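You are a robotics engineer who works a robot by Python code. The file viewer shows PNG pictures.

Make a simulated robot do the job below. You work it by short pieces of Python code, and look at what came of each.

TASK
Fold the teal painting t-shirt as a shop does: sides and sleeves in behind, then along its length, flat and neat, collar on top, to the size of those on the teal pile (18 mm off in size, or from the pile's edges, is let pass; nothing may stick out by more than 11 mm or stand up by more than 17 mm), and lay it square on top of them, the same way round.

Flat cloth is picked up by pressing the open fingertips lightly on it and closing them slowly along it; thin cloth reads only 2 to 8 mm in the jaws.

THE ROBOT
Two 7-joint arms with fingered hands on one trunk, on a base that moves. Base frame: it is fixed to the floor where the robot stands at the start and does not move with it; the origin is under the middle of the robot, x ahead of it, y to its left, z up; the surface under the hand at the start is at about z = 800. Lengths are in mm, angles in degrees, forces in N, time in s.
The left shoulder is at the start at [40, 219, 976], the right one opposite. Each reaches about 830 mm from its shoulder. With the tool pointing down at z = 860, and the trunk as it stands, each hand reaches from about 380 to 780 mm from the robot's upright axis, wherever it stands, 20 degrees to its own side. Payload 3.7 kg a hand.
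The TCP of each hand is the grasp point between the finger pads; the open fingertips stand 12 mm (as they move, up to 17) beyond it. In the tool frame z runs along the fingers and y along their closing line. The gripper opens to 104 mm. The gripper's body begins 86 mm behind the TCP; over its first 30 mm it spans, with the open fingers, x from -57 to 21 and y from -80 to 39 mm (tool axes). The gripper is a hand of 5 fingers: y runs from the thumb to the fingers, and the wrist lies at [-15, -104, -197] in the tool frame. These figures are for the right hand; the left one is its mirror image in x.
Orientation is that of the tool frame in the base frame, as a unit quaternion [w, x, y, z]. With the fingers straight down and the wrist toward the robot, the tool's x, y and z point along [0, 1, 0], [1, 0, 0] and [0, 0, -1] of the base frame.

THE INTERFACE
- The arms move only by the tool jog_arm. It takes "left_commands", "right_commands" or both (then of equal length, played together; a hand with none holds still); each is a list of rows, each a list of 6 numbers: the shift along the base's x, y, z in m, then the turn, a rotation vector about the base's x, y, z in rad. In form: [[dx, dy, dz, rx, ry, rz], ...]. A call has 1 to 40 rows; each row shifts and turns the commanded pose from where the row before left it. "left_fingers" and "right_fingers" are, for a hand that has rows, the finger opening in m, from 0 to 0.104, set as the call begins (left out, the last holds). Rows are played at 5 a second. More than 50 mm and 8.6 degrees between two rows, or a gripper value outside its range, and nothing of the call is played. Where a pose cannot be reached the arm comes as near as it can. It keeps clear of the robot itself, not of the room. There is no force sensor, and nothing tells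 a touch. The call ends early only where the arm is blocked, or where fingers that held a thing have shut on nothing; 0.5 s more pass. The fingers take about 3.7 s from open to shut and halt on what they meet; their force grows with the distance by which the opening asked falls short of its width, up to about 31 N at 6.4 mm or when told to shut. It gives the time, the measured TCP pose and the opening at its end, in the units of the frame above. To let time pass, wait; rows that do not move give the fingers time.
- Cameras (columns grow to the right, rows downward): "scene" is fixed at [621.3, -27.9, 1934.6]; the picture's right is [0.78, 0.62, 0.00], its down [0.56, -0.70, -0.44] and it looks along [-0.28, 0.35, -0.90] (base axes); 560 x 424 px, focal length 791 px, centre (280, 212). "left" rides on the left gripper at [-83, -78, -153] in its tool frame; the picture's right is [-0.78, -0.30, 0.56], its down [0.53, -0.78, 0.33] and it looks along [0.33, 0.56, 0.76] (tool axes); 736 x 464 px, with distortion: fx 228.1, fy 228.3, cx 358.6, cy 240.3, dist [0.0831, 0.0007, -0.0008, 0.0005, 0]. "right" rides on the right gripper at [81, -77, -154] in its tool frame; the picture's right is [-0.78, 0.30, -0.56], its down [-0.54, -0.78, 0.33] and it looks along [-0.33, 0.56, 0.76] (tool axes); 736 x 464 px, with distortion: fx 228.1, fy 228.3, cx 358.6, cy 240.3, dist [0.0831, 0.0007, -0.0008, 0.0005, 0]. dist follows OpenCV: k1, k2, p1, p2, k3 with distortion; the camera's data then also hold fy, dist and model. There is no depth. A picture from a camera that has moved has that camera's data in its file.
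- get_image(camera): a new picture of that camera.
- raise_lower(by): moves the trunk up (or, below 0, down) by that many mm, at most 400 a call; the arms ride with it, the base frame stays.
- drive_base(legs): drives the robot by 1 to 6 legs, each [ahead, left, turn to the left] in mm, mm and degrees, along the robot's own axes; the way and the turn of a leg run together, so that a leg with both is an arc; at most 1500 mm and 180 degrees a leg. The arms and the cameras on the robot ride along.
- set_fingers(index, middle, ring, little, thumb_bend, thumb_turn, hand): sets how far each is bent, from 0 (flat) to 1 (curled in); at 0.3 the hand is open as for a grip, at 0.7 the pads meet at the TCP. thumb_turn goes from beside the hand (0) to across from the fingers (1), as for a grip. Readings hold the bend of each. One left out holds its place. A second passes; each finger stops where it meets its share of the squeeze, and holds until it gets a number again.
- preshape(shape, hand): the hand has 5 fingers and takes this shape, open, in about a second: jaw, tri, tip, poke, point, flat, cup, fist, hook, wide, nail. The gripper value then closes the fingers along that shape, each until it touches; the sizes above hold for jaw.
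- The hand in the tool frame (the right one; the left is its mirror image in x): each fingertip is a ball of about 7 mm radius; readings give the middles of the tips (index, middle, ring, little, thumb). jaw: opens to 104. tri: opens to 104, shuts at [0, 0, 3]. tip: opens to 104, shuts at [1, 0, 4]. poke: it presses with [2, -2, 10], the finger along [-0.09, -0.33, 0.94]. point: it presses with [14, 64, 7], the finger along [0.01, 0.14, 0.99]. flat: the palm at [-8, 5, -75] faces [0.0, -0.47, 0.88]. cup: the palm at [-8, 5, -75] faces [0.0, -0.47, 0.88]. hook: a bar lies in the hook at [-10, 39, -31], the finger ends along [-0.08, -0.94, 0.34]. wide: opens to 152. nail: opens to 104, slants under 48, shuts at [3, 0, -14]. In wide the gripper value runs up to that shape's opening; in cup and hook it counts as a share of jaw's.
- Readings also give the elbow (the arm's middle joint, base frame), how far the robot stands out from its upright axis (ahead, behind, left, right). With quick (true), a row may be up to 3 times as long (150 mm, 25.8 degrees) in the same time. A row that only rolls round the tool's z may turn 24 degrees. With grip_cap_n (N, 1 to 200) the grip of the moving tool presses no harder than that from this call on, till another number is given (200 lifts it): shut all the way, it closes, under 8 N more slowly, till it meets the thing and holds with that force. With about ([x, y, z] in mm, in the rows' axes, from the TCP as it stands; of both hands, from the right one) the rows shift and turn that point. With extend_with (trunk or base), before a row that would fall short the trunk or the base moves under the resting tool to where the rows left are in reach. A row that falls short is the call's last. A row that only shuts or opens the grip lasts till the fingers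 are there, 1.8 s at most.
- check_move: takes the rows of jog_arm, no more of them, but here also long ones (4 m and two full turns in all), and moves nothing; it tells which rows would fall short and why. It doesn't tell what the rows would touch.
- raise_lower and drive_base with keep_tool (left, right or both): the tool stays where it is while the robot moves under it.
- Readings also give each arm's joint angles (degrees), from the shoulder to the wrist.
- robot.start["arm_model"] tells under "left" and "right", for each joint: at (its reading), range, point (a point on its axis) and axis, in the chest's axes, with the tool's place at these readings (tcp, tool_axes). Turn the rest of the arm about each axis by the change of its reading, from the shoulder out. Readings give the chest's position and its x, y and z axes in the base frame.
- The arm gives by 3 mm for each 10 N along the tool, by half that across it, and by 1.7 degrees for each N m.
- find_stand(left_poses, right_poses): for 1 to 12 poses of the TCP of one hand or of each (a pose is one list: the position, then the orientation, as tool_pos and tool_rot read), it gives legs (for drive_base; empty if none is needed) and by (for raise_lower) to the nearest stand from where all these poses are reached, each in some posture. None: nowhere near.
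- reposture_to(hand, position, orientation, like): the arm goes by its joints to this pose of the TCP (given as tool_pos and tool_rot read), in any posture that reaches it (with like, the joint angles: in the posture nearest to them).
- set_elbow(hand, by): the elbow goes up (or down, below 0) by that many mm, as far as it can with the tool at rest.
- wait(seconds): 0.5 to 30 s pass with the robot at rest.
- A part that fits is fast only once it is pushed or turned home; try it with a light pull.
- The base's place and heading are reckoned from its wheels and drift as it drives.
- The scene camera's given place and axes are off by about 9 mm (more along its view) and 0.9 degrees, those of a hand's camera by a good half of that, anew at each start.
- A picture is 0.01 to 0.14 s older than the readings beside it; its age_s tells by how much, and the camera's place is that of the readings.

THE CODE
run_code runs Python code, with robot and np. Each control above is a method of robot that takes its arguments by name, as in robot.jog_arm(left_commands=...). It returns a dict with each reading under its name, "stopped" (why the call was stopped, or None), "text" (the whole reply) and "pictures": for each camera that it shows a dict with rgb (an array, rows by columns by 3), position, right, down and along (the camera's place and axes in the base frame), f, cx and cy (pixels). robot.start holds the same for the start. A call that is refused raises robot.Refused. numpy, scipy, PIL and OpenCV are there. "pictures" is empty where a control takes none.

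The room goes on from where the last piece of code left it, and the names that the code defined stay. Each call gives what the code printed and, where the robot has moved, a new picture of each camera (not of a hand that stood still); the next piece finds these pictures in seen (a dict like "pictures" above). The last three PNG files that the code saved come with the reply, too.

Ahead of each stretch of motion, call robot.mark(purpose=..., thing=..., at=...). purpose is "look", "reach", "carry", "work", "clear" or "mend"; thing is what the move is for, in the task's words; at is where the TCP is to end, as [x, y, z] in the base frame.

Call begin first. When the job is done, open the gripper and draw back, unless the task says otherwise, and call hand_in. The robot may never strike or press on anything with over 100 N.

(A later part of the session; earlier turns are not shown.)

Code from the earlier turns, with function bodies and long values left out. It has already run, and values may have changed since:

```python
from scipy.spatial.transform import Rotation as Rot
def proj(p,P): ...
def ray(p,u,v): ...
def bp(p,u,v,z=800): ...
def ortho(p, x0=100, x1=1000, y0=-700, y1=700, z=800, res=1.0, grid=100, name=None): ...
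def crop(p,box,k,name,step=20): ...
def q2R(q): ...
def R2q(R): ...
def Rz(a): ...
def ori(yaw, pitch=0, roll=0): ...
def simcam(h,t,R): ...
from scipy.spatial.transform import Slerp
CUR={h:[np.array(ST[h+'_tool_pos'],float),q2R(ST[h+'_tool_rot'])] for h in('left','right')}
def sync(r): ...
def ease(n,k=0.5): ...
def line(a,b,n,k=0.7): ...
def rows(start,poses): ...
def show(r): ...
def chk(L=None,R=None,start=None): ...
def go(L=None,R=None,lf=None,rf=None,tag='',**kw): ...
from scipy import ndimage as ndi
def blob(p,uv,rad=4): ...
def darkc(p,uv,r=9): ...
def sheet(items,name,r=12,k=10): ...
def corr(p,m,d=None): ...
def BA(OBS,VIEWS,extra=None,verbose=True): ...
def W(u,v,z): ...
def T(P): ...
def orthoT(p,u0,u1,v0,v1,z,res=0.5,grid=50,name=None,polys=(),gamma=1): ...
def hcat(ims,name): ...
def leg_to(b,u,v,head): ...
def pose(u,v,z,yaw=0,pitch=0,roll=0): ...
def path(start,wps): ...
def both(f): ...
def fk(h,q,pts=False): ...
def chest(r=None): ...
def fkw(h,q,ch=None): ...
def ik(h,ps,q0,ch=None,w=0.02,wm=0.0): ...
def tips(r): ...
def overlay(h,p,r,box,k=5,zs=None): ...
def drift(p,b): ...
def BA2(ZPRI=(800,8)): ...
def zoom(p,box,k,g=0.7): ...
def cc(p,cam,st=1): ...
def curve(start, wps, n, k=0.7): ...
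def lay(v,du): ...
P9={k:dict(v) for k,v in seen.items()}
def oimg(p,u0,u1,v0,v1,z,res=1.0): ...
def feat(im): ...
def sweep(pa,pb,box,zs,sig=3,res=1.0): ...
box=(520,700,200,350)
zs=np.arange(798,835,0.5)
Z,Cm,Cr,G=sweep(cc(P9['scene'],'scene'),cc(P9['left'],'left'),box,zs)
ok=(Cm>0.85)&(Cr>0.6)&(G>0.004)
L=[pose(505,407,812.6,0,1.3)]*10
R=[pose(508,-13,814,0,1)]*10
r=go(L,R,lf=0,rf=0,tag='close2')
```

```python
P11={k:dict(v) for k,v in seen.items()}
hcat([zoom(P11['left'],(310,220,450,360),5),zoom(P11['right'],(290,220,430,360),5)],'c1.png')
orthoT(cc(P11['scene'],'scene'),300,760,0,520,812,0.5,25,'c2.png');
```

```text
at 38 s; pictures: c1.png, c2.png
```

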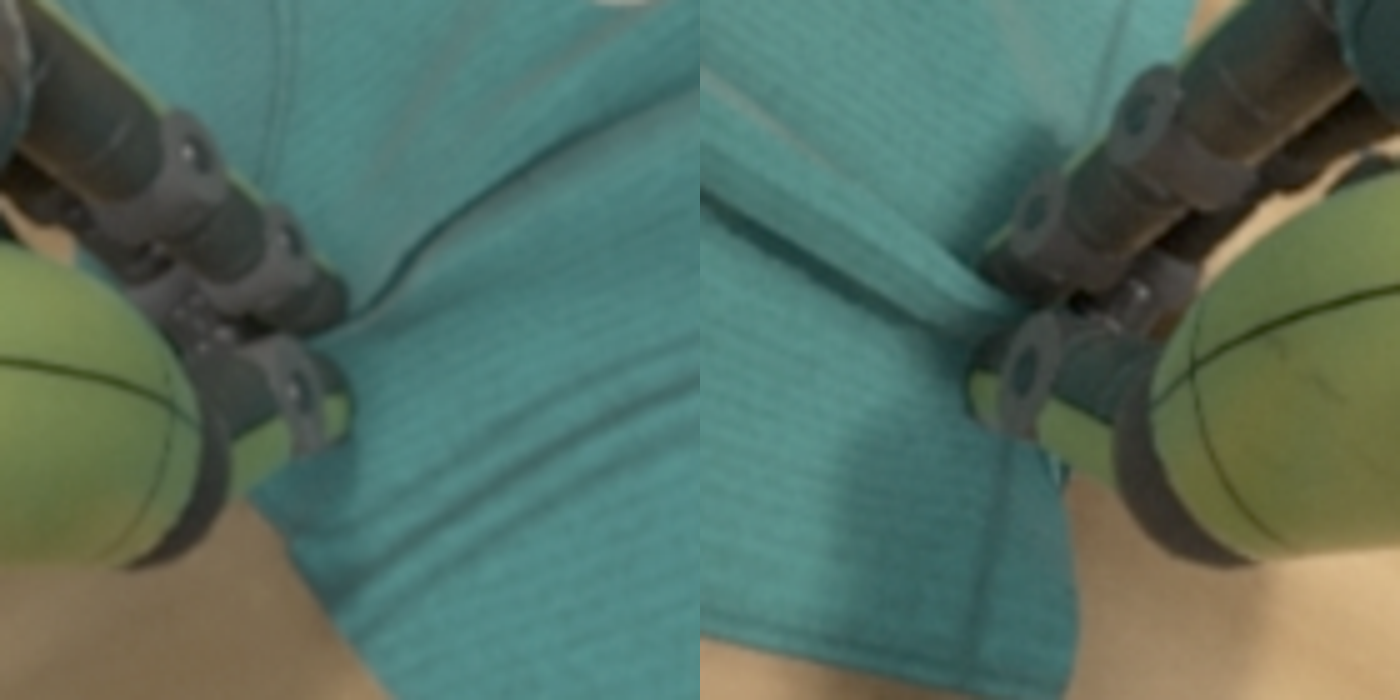

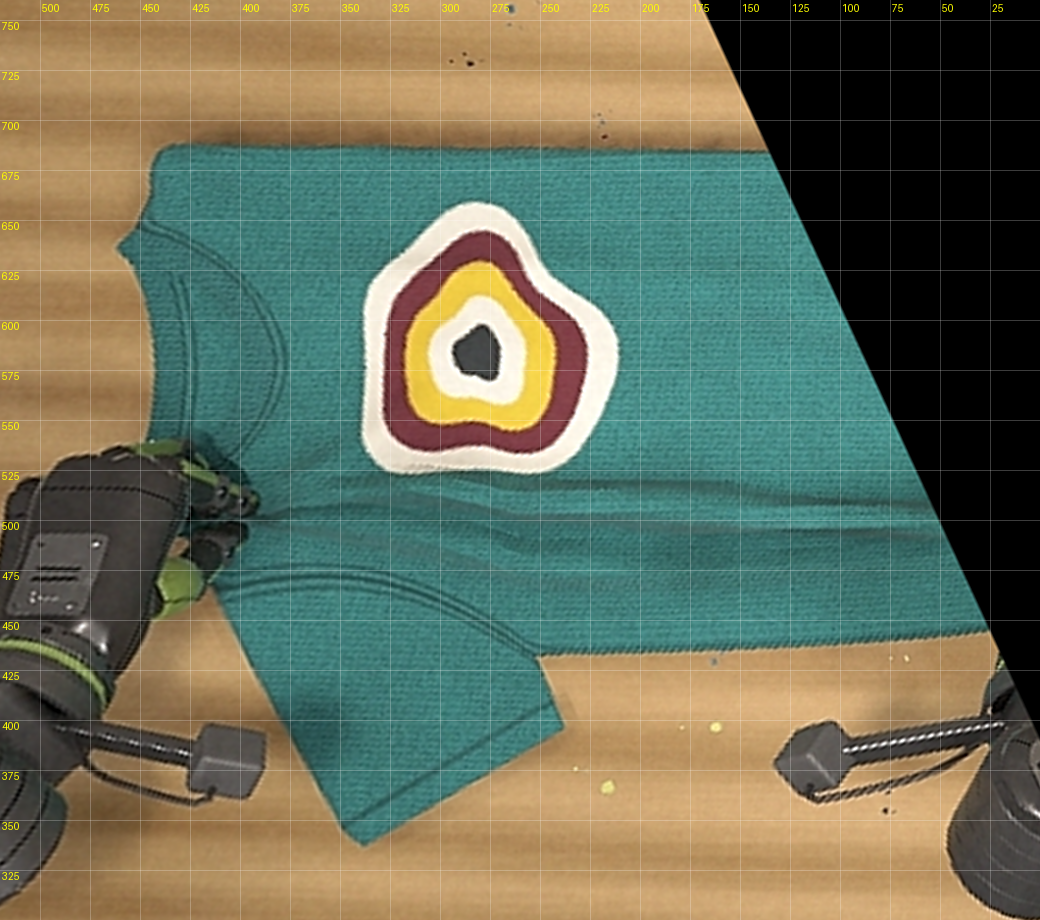

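```python
robot.mark(purpose="work",thing="teal painting t-shirt, fold the near side and sleeve in behind",at=W(695,-13,995).round().tolist())
L=curve(CUR['left'],[pose(509,407.5,835,0,1),pose(550,408,875,0,1)],6,0.5)
R=curve(CUR['right'],[pose(512,-13.5,836,0,1),pose(553,-14,876,0,1)],6,0.5)
r=go(L,R,tag='lift2a'); tips(r)
```

```text
t 39.7 stopped None base [-45.1, 196.9, 14.0] chest [-43.7, 199.8, 975.1]
  left [436.1, 529.1, 875.5] [0.005, 0.616, 0.787, 0.006] w 0.0 j [103.9, 48.8, -90.3, 103.5, 69.9, -76.0, 57.0] elb [96.0, 693.1, 1029.1]
  right [539.4, 121.2, 877.1] [0.005, 0.615, 0.788, 0.008] w 0.0 j [105.0, 51.1, -91.5, 103.4, 70.8, -74.6, 55.2] elb [305.1, -180.0, 1031.1]
   err left [1.1 0.2 0.5]   err right [-0.6  1.   1.1]
left tcp [551.1 407.9 875.5] bend [0.68, 0.7, 0.72, 0.72, 0.7, 1.0] 
   tool [[-6.7, 5.8, 5.1], [10.9, 3.9, 5.2], [28.1, 0.8, -0.7], [42.5, 2.3, -12.0], [0.2, -9.7, 4.6]] 
   lowest z [863.5 863.4 869.2 880.5 863.7]
right tcp [552.7 -12.9 877.1] bend [0.69, 0.71, 0.72, 0.72, 0.69, 1.0] 
   tool [[5.8, 2.9, 4.2], [-10.2, 0.9, 4.3], [-27.2, -0.2, 0.3], [-42.8, 1.3, -12.9], [0.9, -10.9, 2.9]] 
   lowest z [866.  865.8 869.7 882.9 867. ]
at 40 s; pictures: scene, right, left
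```

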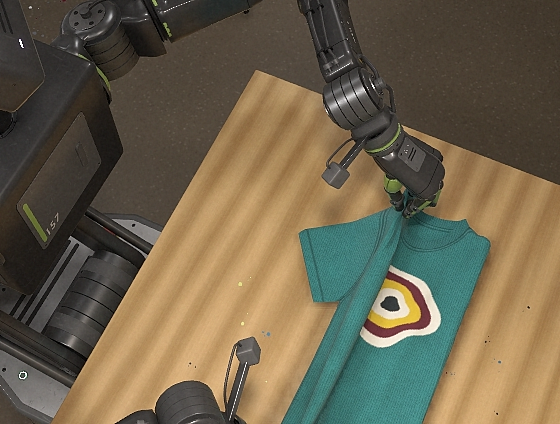

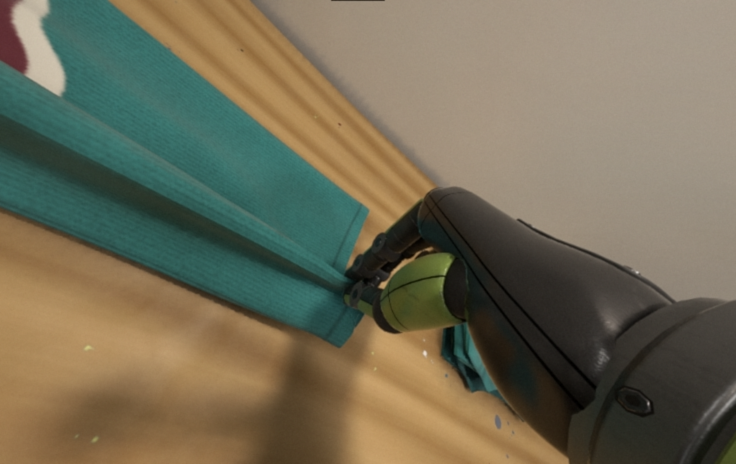

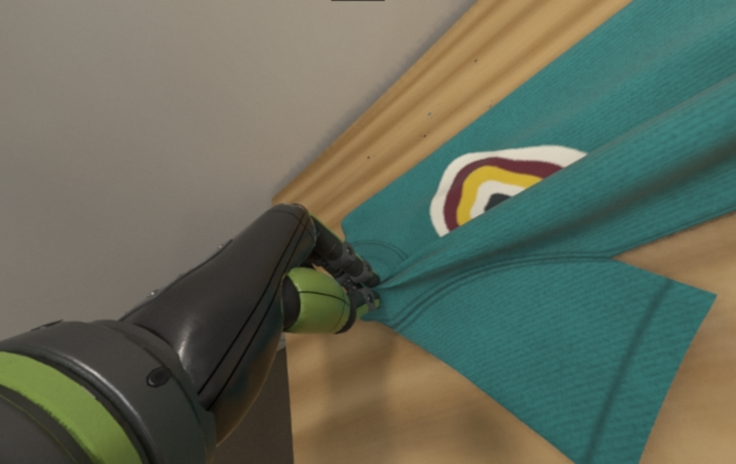

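```python
L=curve(CUR['left'],[pose(580,408,922,0,2),pose(625,408,962,0,4),pose(700,408,993,0,6)],12,0.6)
R=curve(CUR['right'],[pose(583,-14,922,0,2),pose(628,-14,962,0,4),pose(702,-14,993,0,6)],12,0.6)
r=go(L,R,tag='lift2b'); tips(r)
```

```text
t 43.0 stopped None base [-45.1, 196.9, 14.0] chest [-42.5, 199.8, 974.5]
  left [581.2, 564.6, 993.0] [0.031, 0.615, 0.786, 0.042] w 0.0 j [109.2, 24.3, -85.0, 51.3, 75.8, -72.5, 28.0] elb [183.9, 599.2, 1073.9]
  right [684.3, 157.0, 993.4] [0.03, 0.614, 0.788, 0.041] w 0.0 j [109.6, 25.7, -85.9, 50.5, 77.5, -71.9, 26.1] elb [343.8, -52.0, 1075.1]
   err left [ 0.7 -0.6  0. ]   err right [-0.2  0.8  0.4]
left tcp [700.5 407.2 993. ] bend [0.68, 0.7, 0.72, 0.72, 0.7, 1.0] 
   tool [[-6.7, 5.8, 5.1], [10.9, 3.9, 5.2], [28.1, 0.8, -0.7], [42.5, 2.3, -12.0], [0.2, -9.7, 4.6]] 
   lowest z [981.5 981.3 986.9 998.3 980.4]
right tcp [702.  -13.2 993.4] bend [0.69, 0.71, 0.72, 0.72, 0.69, 1.0] 
   tool [[5.8, 2.9, 4.2], [-10.2, 0.9, 4.3], [-27.2, -0.2, 0.3], [-42.8, 1.3, -12.9], [0.9, -10.9, 2.9]] 
   lowest z [982.5 982.2 986.  999.2 982.4]
at 43 s; pictures: scene, right, left
```

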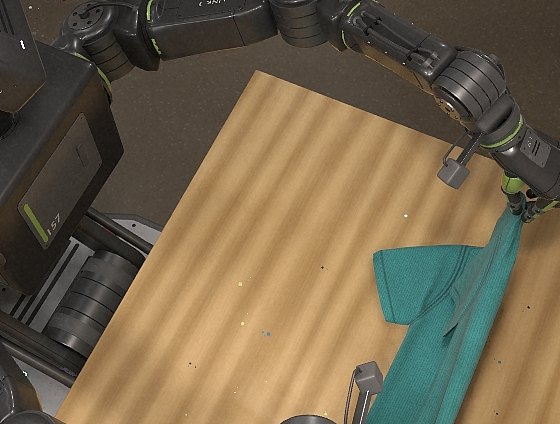

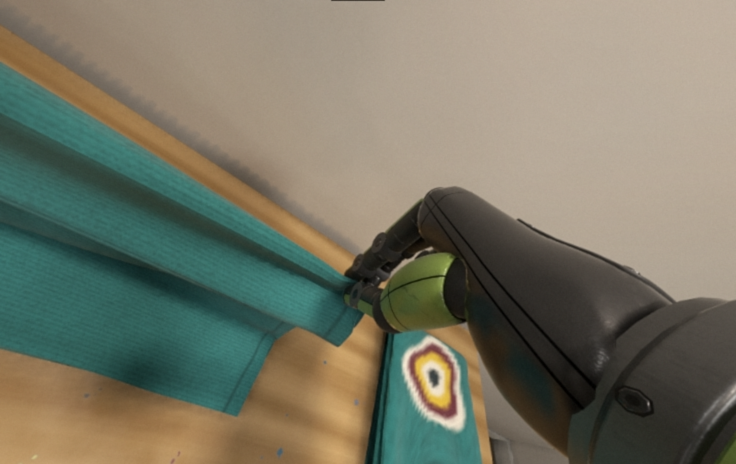

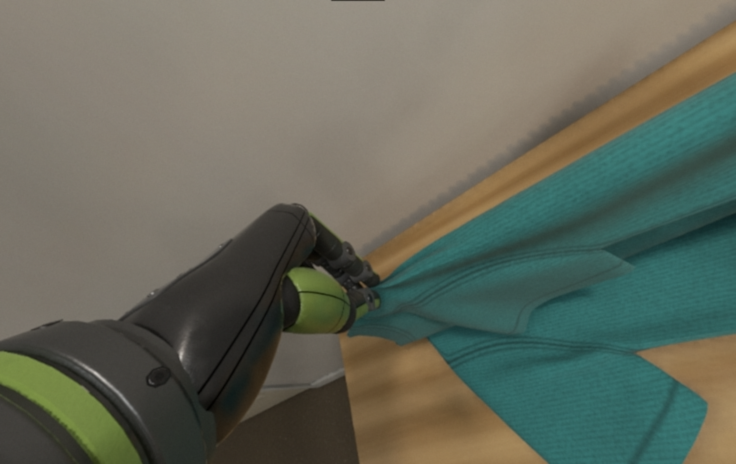

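```python
P12={k:dict(v) for k,v in seen.items()}
orthoT(cc(P12['scene'],'scene'),450,780,100,520,805,0.4,25,'c1.png')
hcat([orthoT(cc(P12['left'],'left'),450,780,130,500,805,0.5,25),orthoT(cc(P12['right'],'right'),450,780,-80,270,805,0.5,25)],'c2.png')
crop(P12['left'],(340,200,736,464),3,'c3.png')
```

```text
at 43 s; pictures: c1.png, c2.png, c3.png
```

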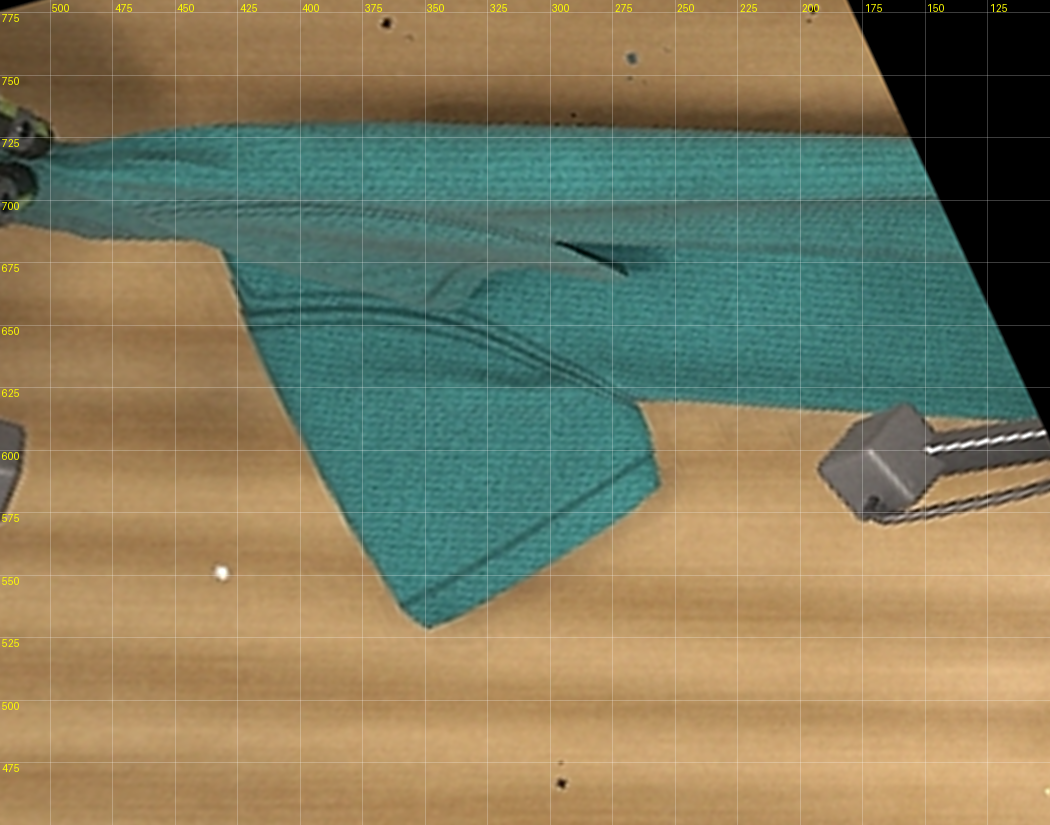

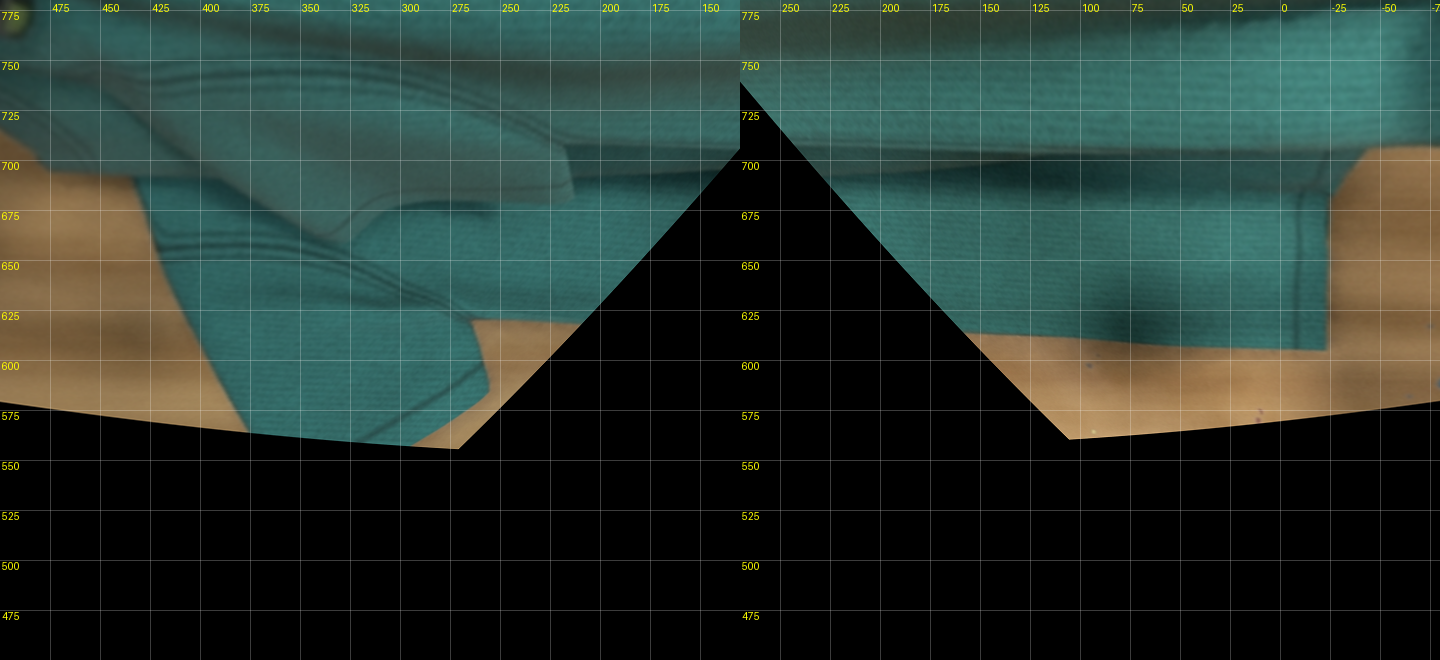

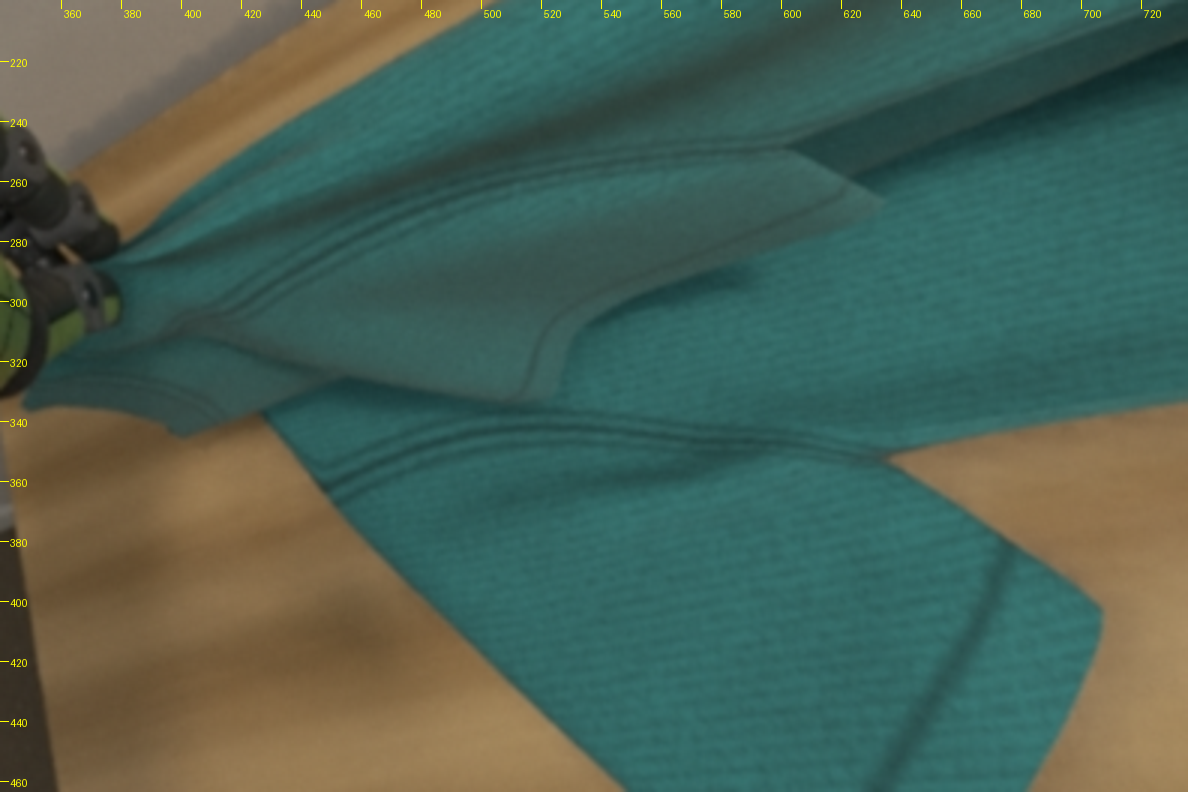

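```python
L=curve(CUR['left'],[pose(680,408,1045,0,5),pose(620,408,1105,0,4)],9,0.8)
R=curve(CUR['right'],[pose(680,-14,1045,0,5),pose(616,-14,1105,0,4)],9,0.8)
c=robot.check_move(left_commands=rows(CUR['left'],L),right_commands=rows(CUR['right'],R)); print(c['text'][:100])
if 'every row' in c['text']:
    robot.mark(purpose="mend",thing="teal painting t-shirt, free the rolled edge of the far flap",at=R[-1][0].round().tolist())
    r=go(L,R,tag='lift2c'); tips(r)
```

```text
every row is in reach
left fingertips at the last pose, as now bent (base frame): [[510.0, 540.0, 11
t 46.3 stopped None base [-45.1, 196.9, 14.0] chest [-43.3, 199.8, 975.5]
  left [503.7, 545.5, 1105.8] [0.02, 0.616, 0.787, 0.028] w 0.0 j [121.5, 26.2, -82.0, 55.6, 80.9, -88.3, 28.7] elb [150.9, 600.9, 1132.1]
  right [601.0, 136.1, 1105.9] [0.024, 0.614, 0.788, 0.029] w 0.0 j [122.1, 29.2, -82.9, 58.2, 81.7, -88.0, 28.6] elb [314.0, -78.2, 1131.1]
   err left [ 0.8 -0.4  0.8]   err right [-0.1  0.7  0.9]
left tcp [ 620.7  407.4 1105.8] bend [0.68, 0.7, 0.72, 0.72, 0.7, 1.0] 
   tool [[-6.7, 5.8, 5.1], [10.9, 3.9, 5.2], [28.1, 0.8, -0.7], [42.5, 2.3, -12.0], [0.2, -9.7, 4.6]] 
   lowest z [1094.1 1093.9 1099.6 1111.1 1093.5]
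right tcp [ 616.1  -13.3 1105.9] bend [0.69, 0.71, 0.72, 0.72, 0.69, 1.0] 
   tool [[5.8, 2.9, 4.2], [-10.2, 0.9, 4.3], [-27.2, -0.2, 0.3], [-42.8, 1.3, -12.9], [0.9, -10.9, 2.9]] 
   lowest z [1094.9 1094.7 1098.6 1112.  1095.2]
at 47 s; pictures: scene, right, left
```

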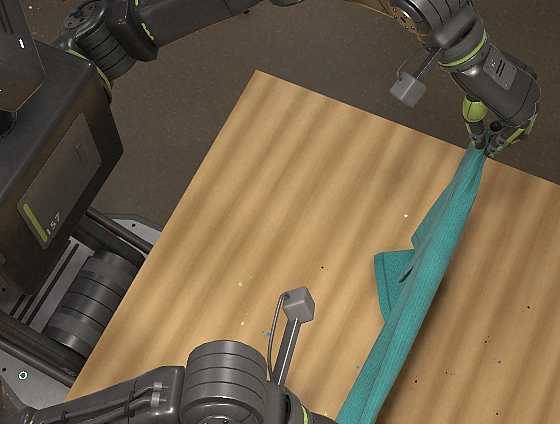

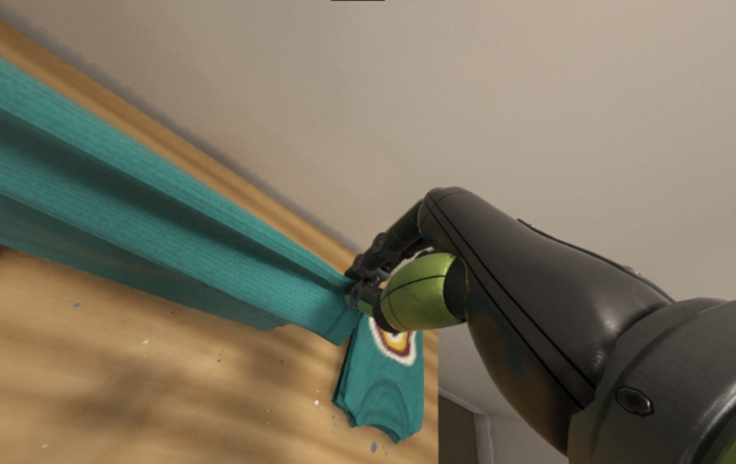

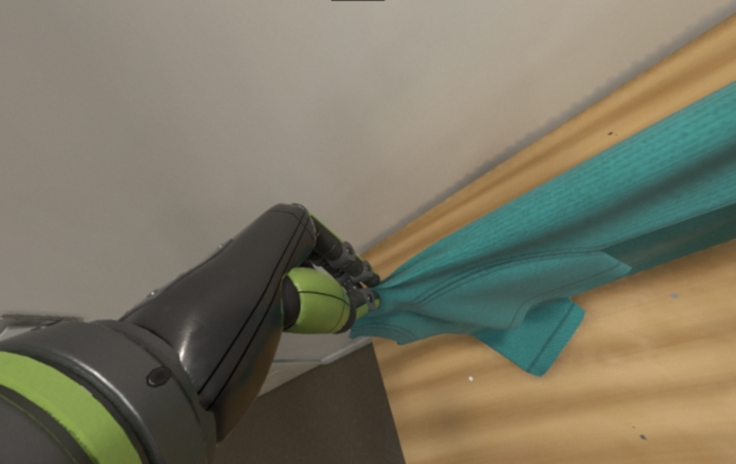

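```python
P13={k:dict(v) for k,v in seen.items()}
zoom(P13['right'],(0,200,380,380),4,0.7).save('c1.png')
zoom(P13['left'],(340,220,700,400),4,0.7).save('c2.png')
orthoT(cc(P13['scene'],'scene'),450,780,100,520,805,0.4,25,'c3.png');
```

```text
at 47 s; pictures: c1.png, c2.png, c3.png
```

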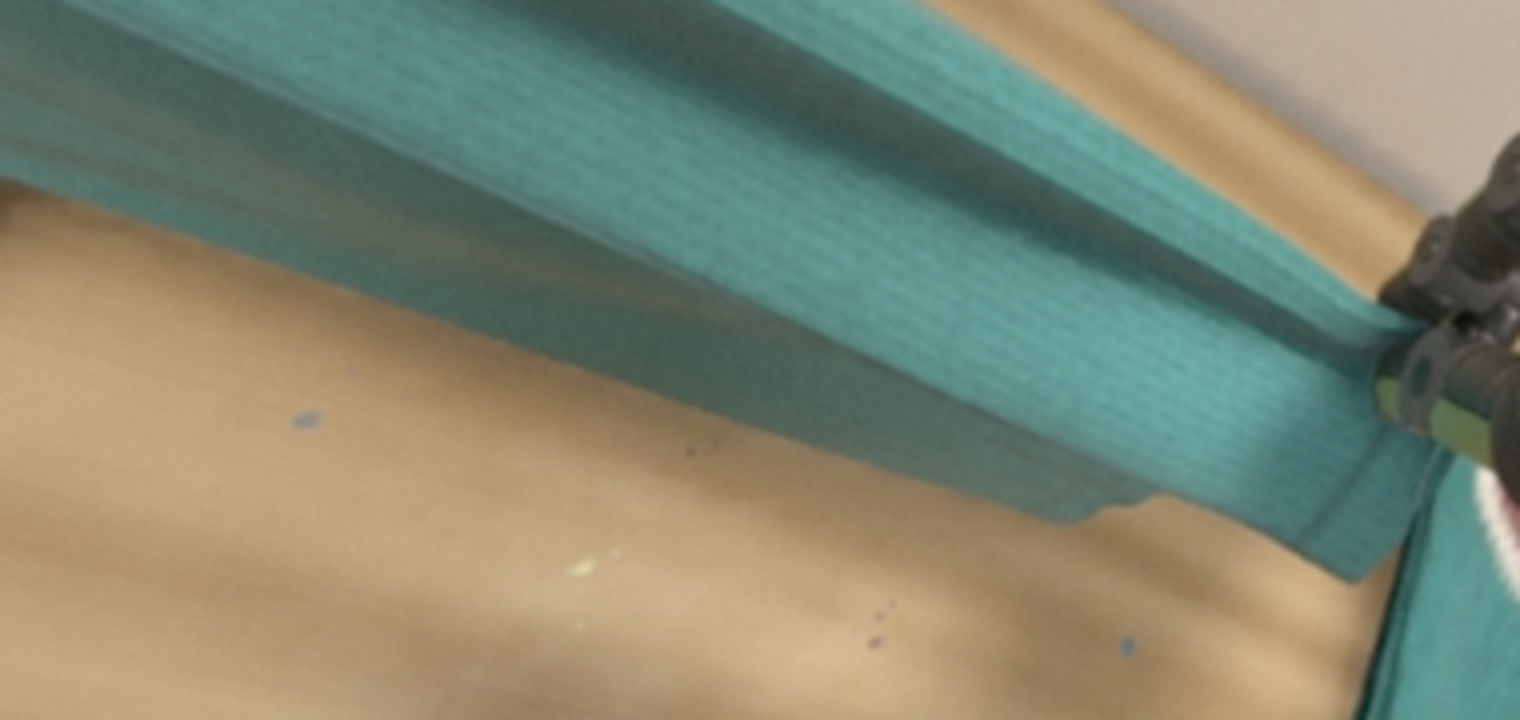

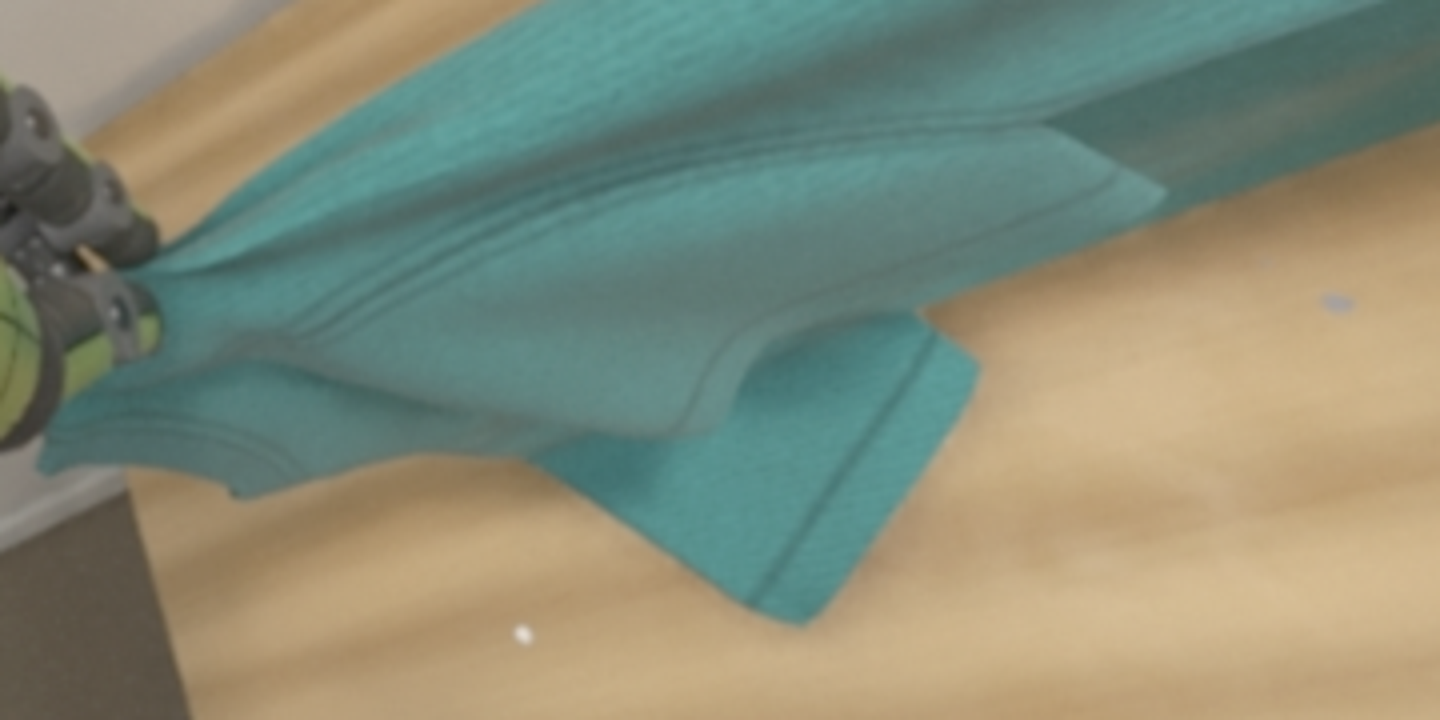

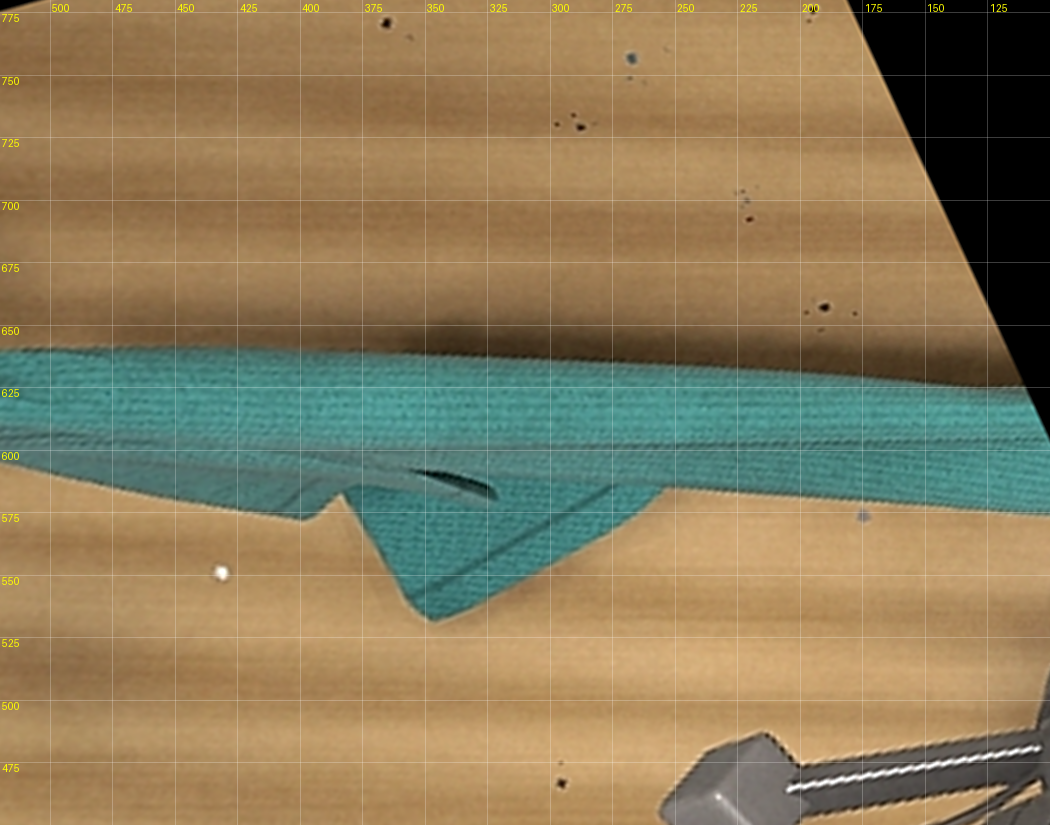

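```python
L=curve(CUR['left'],[pose(655,408,1094,0,5),pose(700,408,1060,0,8),pose(742,408,1016,0,12)],11,0.7)
R=curve(CUR['right'],[pose(655,-14,1094,0,5),pose(701,-14,1060,0,8),pose(744,-14,1016,0,12)],11,0.7)
c=robot.check_move(left_commands=rows(CUR['left'],L),right_commands=rows(CUR['right'],R)); print(c['text'][:100])
if 'every row' in c['text']:
    robot.mark(purpose="work",thing="teal painting t-shirt, lay the far flap flat and fold the near side in behind",at=R[-1][0].round().tolist())
    r=go(L,R,tag='lay2a'); tips(r)
```

```text
every row is in reach
left fingertips at the last pose, as now bent (base frame): [[629.0, 570.0, 10
t 50.4 stopped None base [-45.1, 196.9, 14.0] chest [-42.4, 199.9, 974.8]
  left [622.1, 575.8, 1016.8] [0.062, 0.614, 0.783, 0.083] w 0.0 j [109.7, 16.7, -84.4, 35.4, 75.7, -65.4, 19.9] elb [204.0, 563.0, 1081.0]
  right [724.9, 166.9, 1016.9] [0.066, 0.612, 0.784, 0.081] w 0.0 j [110.0, 18.5, -85.8, 35.7, 77.3, -64.7, 18.9] elb [346.0, -12.0, 1081.9]
   err left [0.8 0.4 0.8]   err right [-0.4  0.5  0.9]
left tcp [ 742.9  408.2 1016.8] bend [0.67, 0.7, 0.72, 0.72, 0.7, 1.0] 
   tool [[-6.7, 5.8, 5.1], [10.9, 3.9, 5.2], [28.1, 0.8, -0.7], [42.5, 2.3, -12.0], [0.2, -9.7, 4.6]] 
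   lowest z [1006.  1005.6 1010.8 1022.2 1003.3]
right tcp [ 743.7  -13.4 1016.9] bend [0.69, 0.71, 0.72, 0.72, 0.69, 1.0] 
   tool [[5.8, 2.9, 4.2], [-10.2, 0.9, 4.3], [-27.2, -0.2, 0.3], [-42.8, 1.3, -12.9], [0.9, -10.9, 2.9]] 
   lowest z [1006.4 1005.9 1009.7 1023.  1004.8]
at 51 s; pictures: scene, right, left
```

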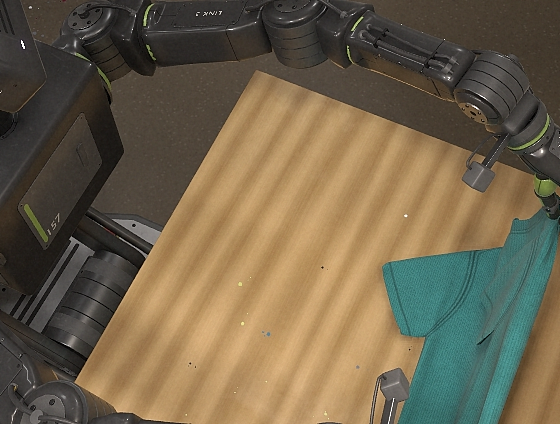

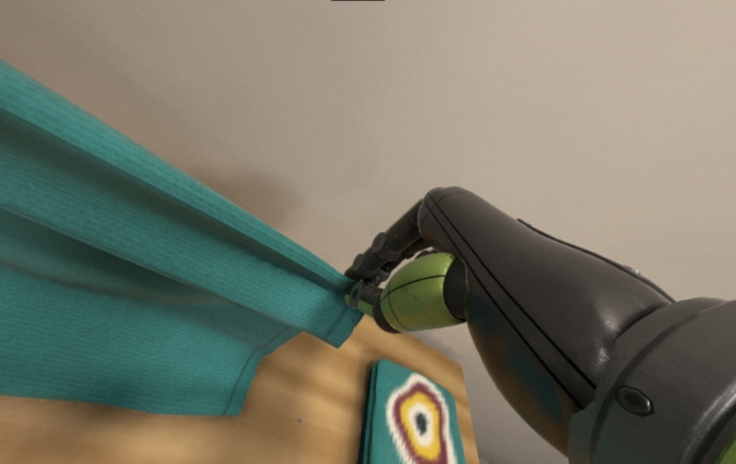

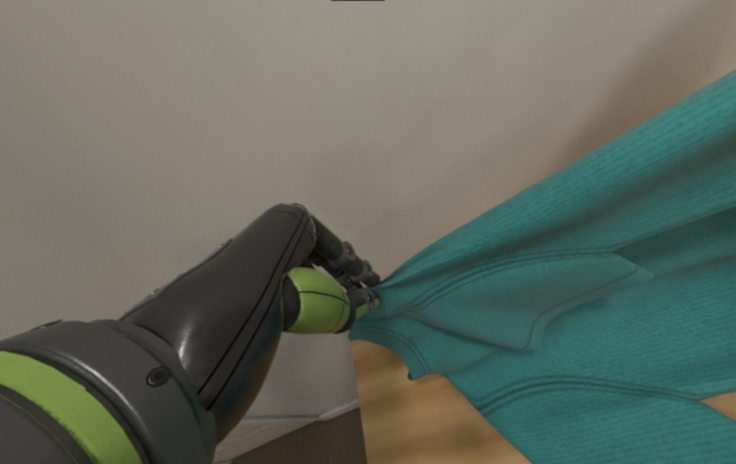

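```python
P14={k:dict(v) for k,v in seen.items()}
orthoT(cc(P14['scene'],'scene'),450,800,100,520,805,0.4,25,'c1.png')
hcat([orthoT(cc(P14['left'],'left'),520,800,130,500,805,0.5,25),orthoT(cc(P14['right'],'right'),520,800,-80,270,805,0.5,25)],'c2.png')
def tri(obs):
    A=np.zeros((3,3)); b=np.zeros(3)
    for p,uv in obs:
        d=ray(p,*uv); Mx=np.eye(3)-np.outer(d,d); A+=Mx; b+=Mx@p['position']
    P=np.linalg.solve(A,b); return T(P).round(1),[np.round(proj(p,P)-uv,1) for p,uv in obs]
crop(P14['scene'],(370,200,560,424),5,'c3.png')
```

```text
at 51 s; pictures: c1.png, c2.png, c3.png
```

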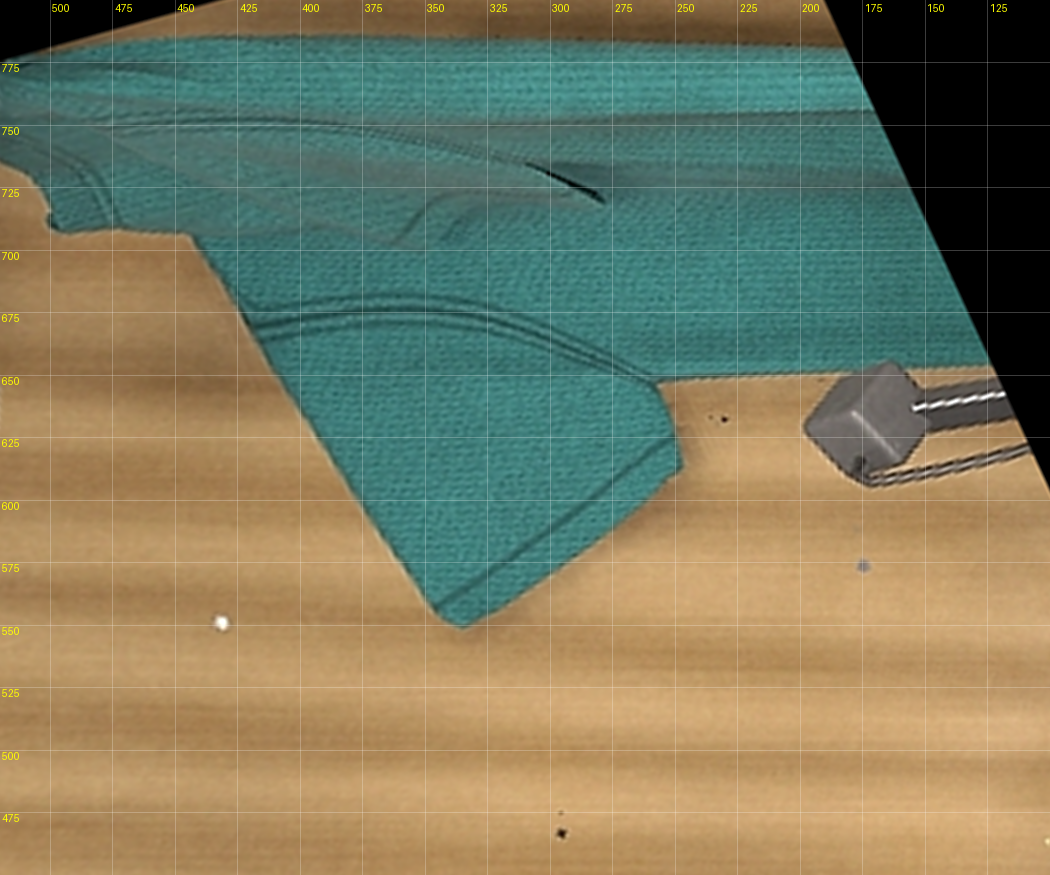

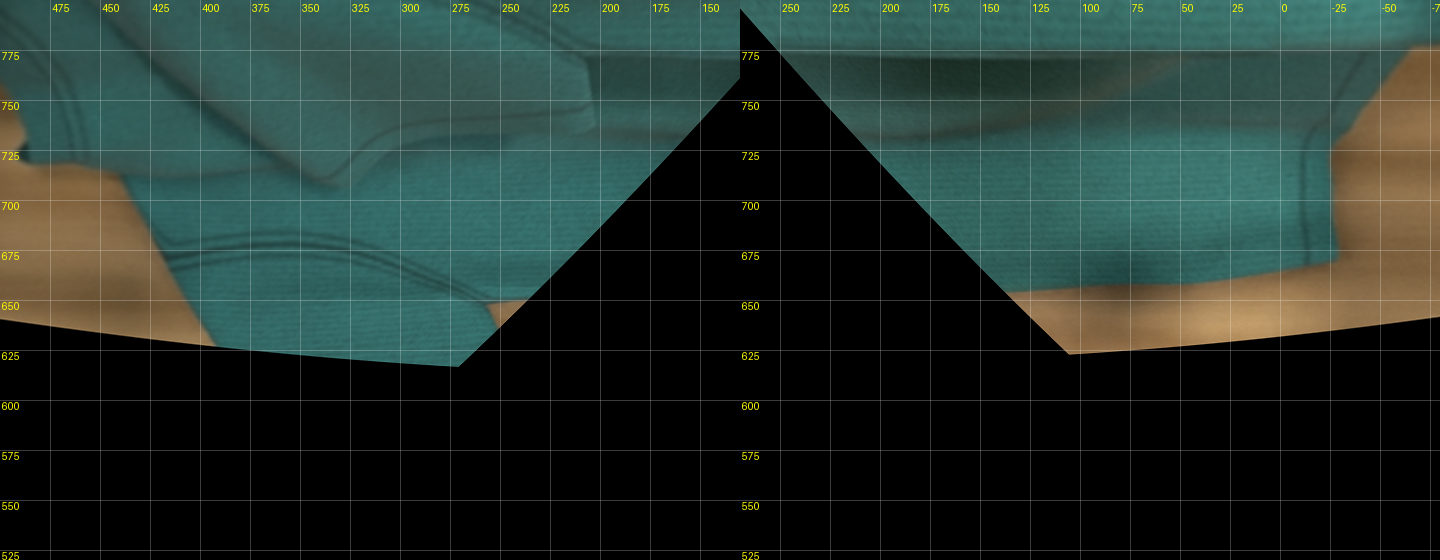

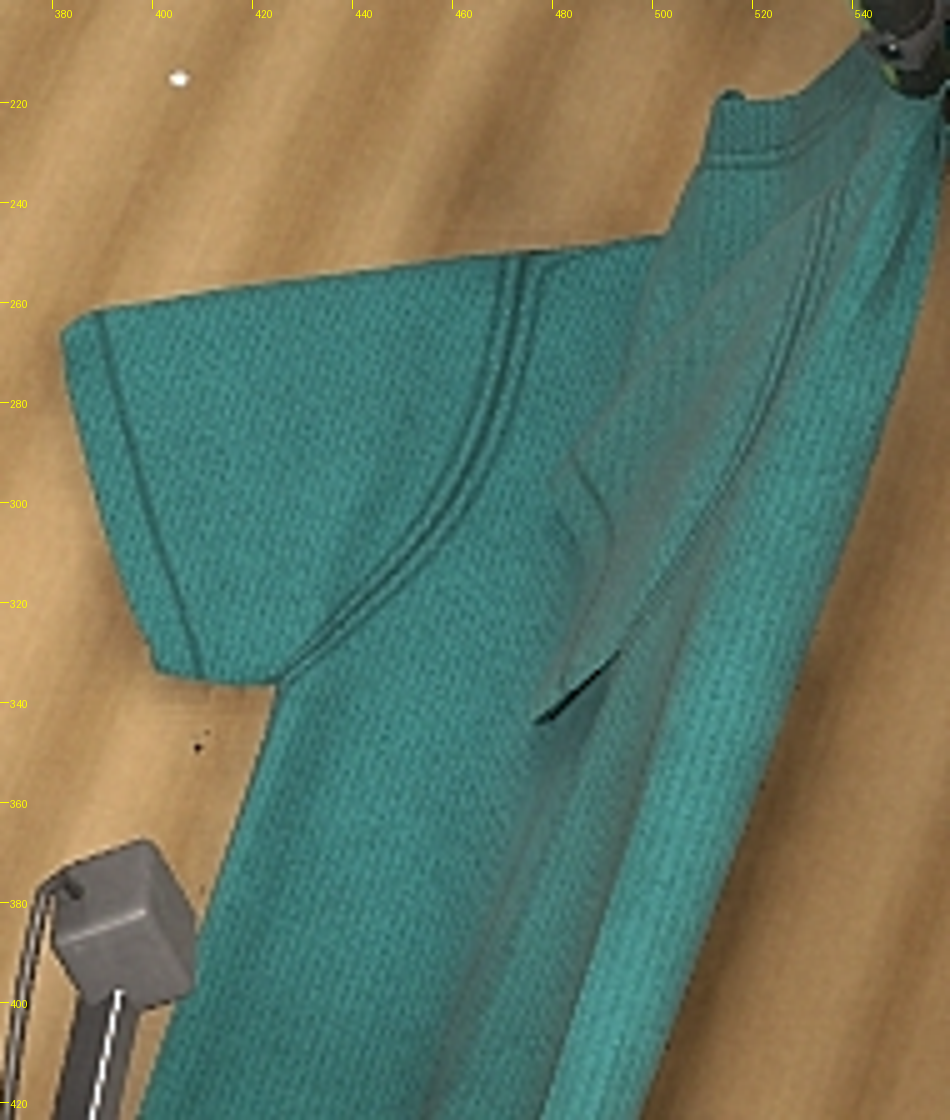

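```python
wl=[(765,408,995,18),(748,408,975,20),(694,408,946,23),(655,407.5,903,27),(603,407.5,869,31),(566,407.5,849,33)]
wr=[(772,-14,995,18),(763,-14,975,20),(720,-13.5,945,23),(682,-13.5,901,27),(630,-13.5,868,31),(592,-13.5,849,33)]
mk=lambda w:[pose(u,v,z,0,p) for u,v,z,p in w]
def curve2(starts,wpss,n,k=0.7):
    # same timing for both hands
    from scipy.interpolate import PchipInterpolator
    Ps=[np.array([s[0]]+[w[0] for w in ws]) for s,ws in zip(starts,wpss)]
    seg=np.max([np.linalg.norm(np.diff(P,axis=0),axis=1) for P in Ps],0); d=np.r_[0,np.cumsum(np.maximum(seg,1e-3))]; d/=d[-1]
    out=[]
    for P,s,ws in zip(Ps,starts,wpss):
        f=PchipInterpolator(d,P); sl=Slerp(d,Rot.from_matrix([s[1]]+[w[1] for w in ws])); out.append([(f(x),sl(min(x,1)).as_matrix()) for x in ease(n,k)])
    return out
def run2(wl,wr,n,k=0.6,mark=None,**kw):
    L,R=curve2([CUR['left'],CUR['right']],[wl,wr],n,k)
    c=robot.check_move(left_commands=rows(CUR['left'],L),right_commands=rows(CUR['right'],R))
    if 'every row' not in c['text']: print(c['text']); return None
    if mark: robot.mark(purpose=mark[0],thing=mark[1],at=R[-1][0].round().tolist())
    r=go(L,R,**kw); tips(r); return r
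r=run2(mk(wl),mk(wr),21,mark=("work","teal painting t-shirt, fold the near side and sleeve in behind"),tag='lay2b')
```

```text
t 61.0 stopped None base [-45.1, 196.9, 14.0] chest [-44.2, 199.7, 974.8]
  left [450.8, 532.4, 849.2] [0.172, 0.592, 0.756, 0.222] w 0.0 j [92.0, 57.3, -95.5, 122.9, 19.5, -65.7, 84.7] elb [60.1, 715.9, 980.1]
  right [577.2, 130.6, 849.5] [0.174, 0.591, 0.756, 0.222] w 0.0 j [90.7, 57.5, -93.9, 117.4, 20.2, -60.9, 82.0] elb [291.2, -207.1, 976.1]
   err left [0.2 0.1 0.2]   err right [-0.5  0.5  0.5]
left tcp [566.2 407.5 849.2] bend [0.67, 0.7, 0.72, 0.72, 0.7, 1.0] 
   tool [[-6.7, 5.8, 5.1], [10.9, 4.0, 6.2], [28.1, 0.8, -0.7], [42.5, 2.3, -12.0], [-0.1, -9.4, 4.3]] 
   lowest z [841.  839.2 843.3 853.7 833.5]
right tcp [591.6 -12.9 849.5] bend [0.69, 0.71, 0.72, 0.72, 0.69, 1.0] 
   tool [[5.8, 2.9, 4.2], [-10.2, 0.9, 4.3], [-27.2, -0.2, 0.3], [-42.8, 1.3, -12.9], [1.5, -9.4, 2.9]] 
   lowest z [840.5 839.4 842.2 854.1 835. ]
at 61 s; pictures: scene, right, left
```

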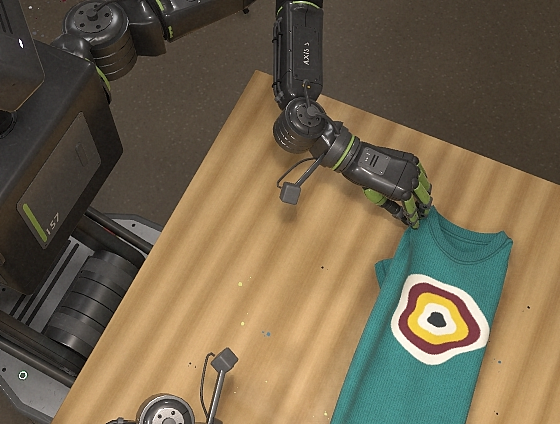

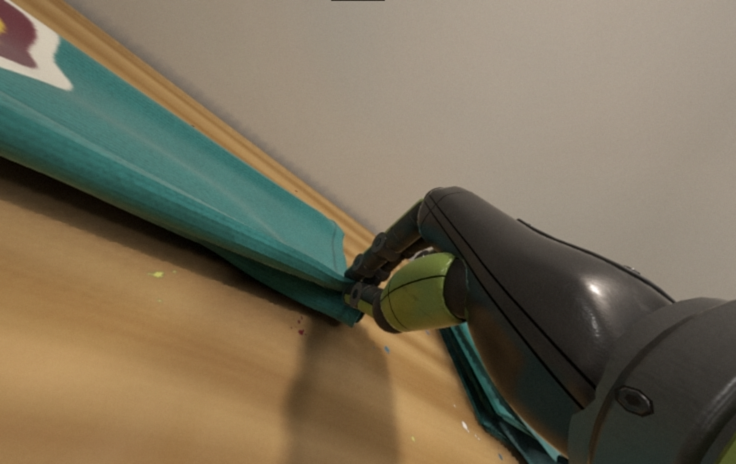

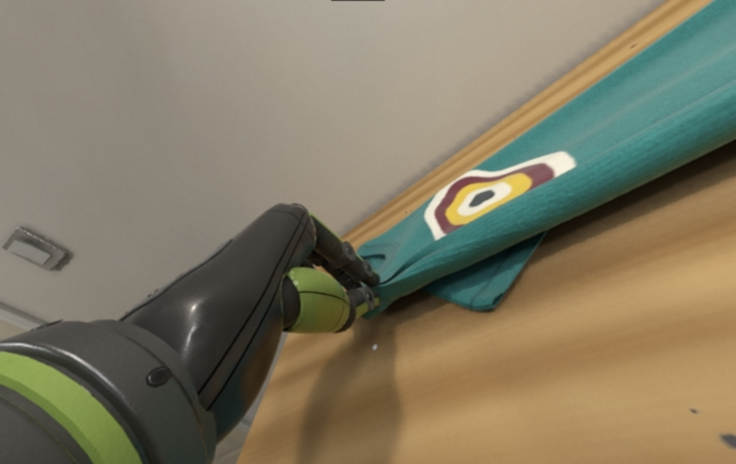

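```python
P15={k:dict(v) for k,v in seen.items()}
orthoT(cc(P15['scene'],'scene'),450,800,100,520,812,0.4,25,'c1.png')
zoom(P15['right'],(100,150,400,350),5,0.55).save('c2.png')
zoom(P15['left'],(340,130,640,340),5,0.55).save('c3.png')
```

```text
at 61 s; pictures: c1.png, c2.png, c3.png
```

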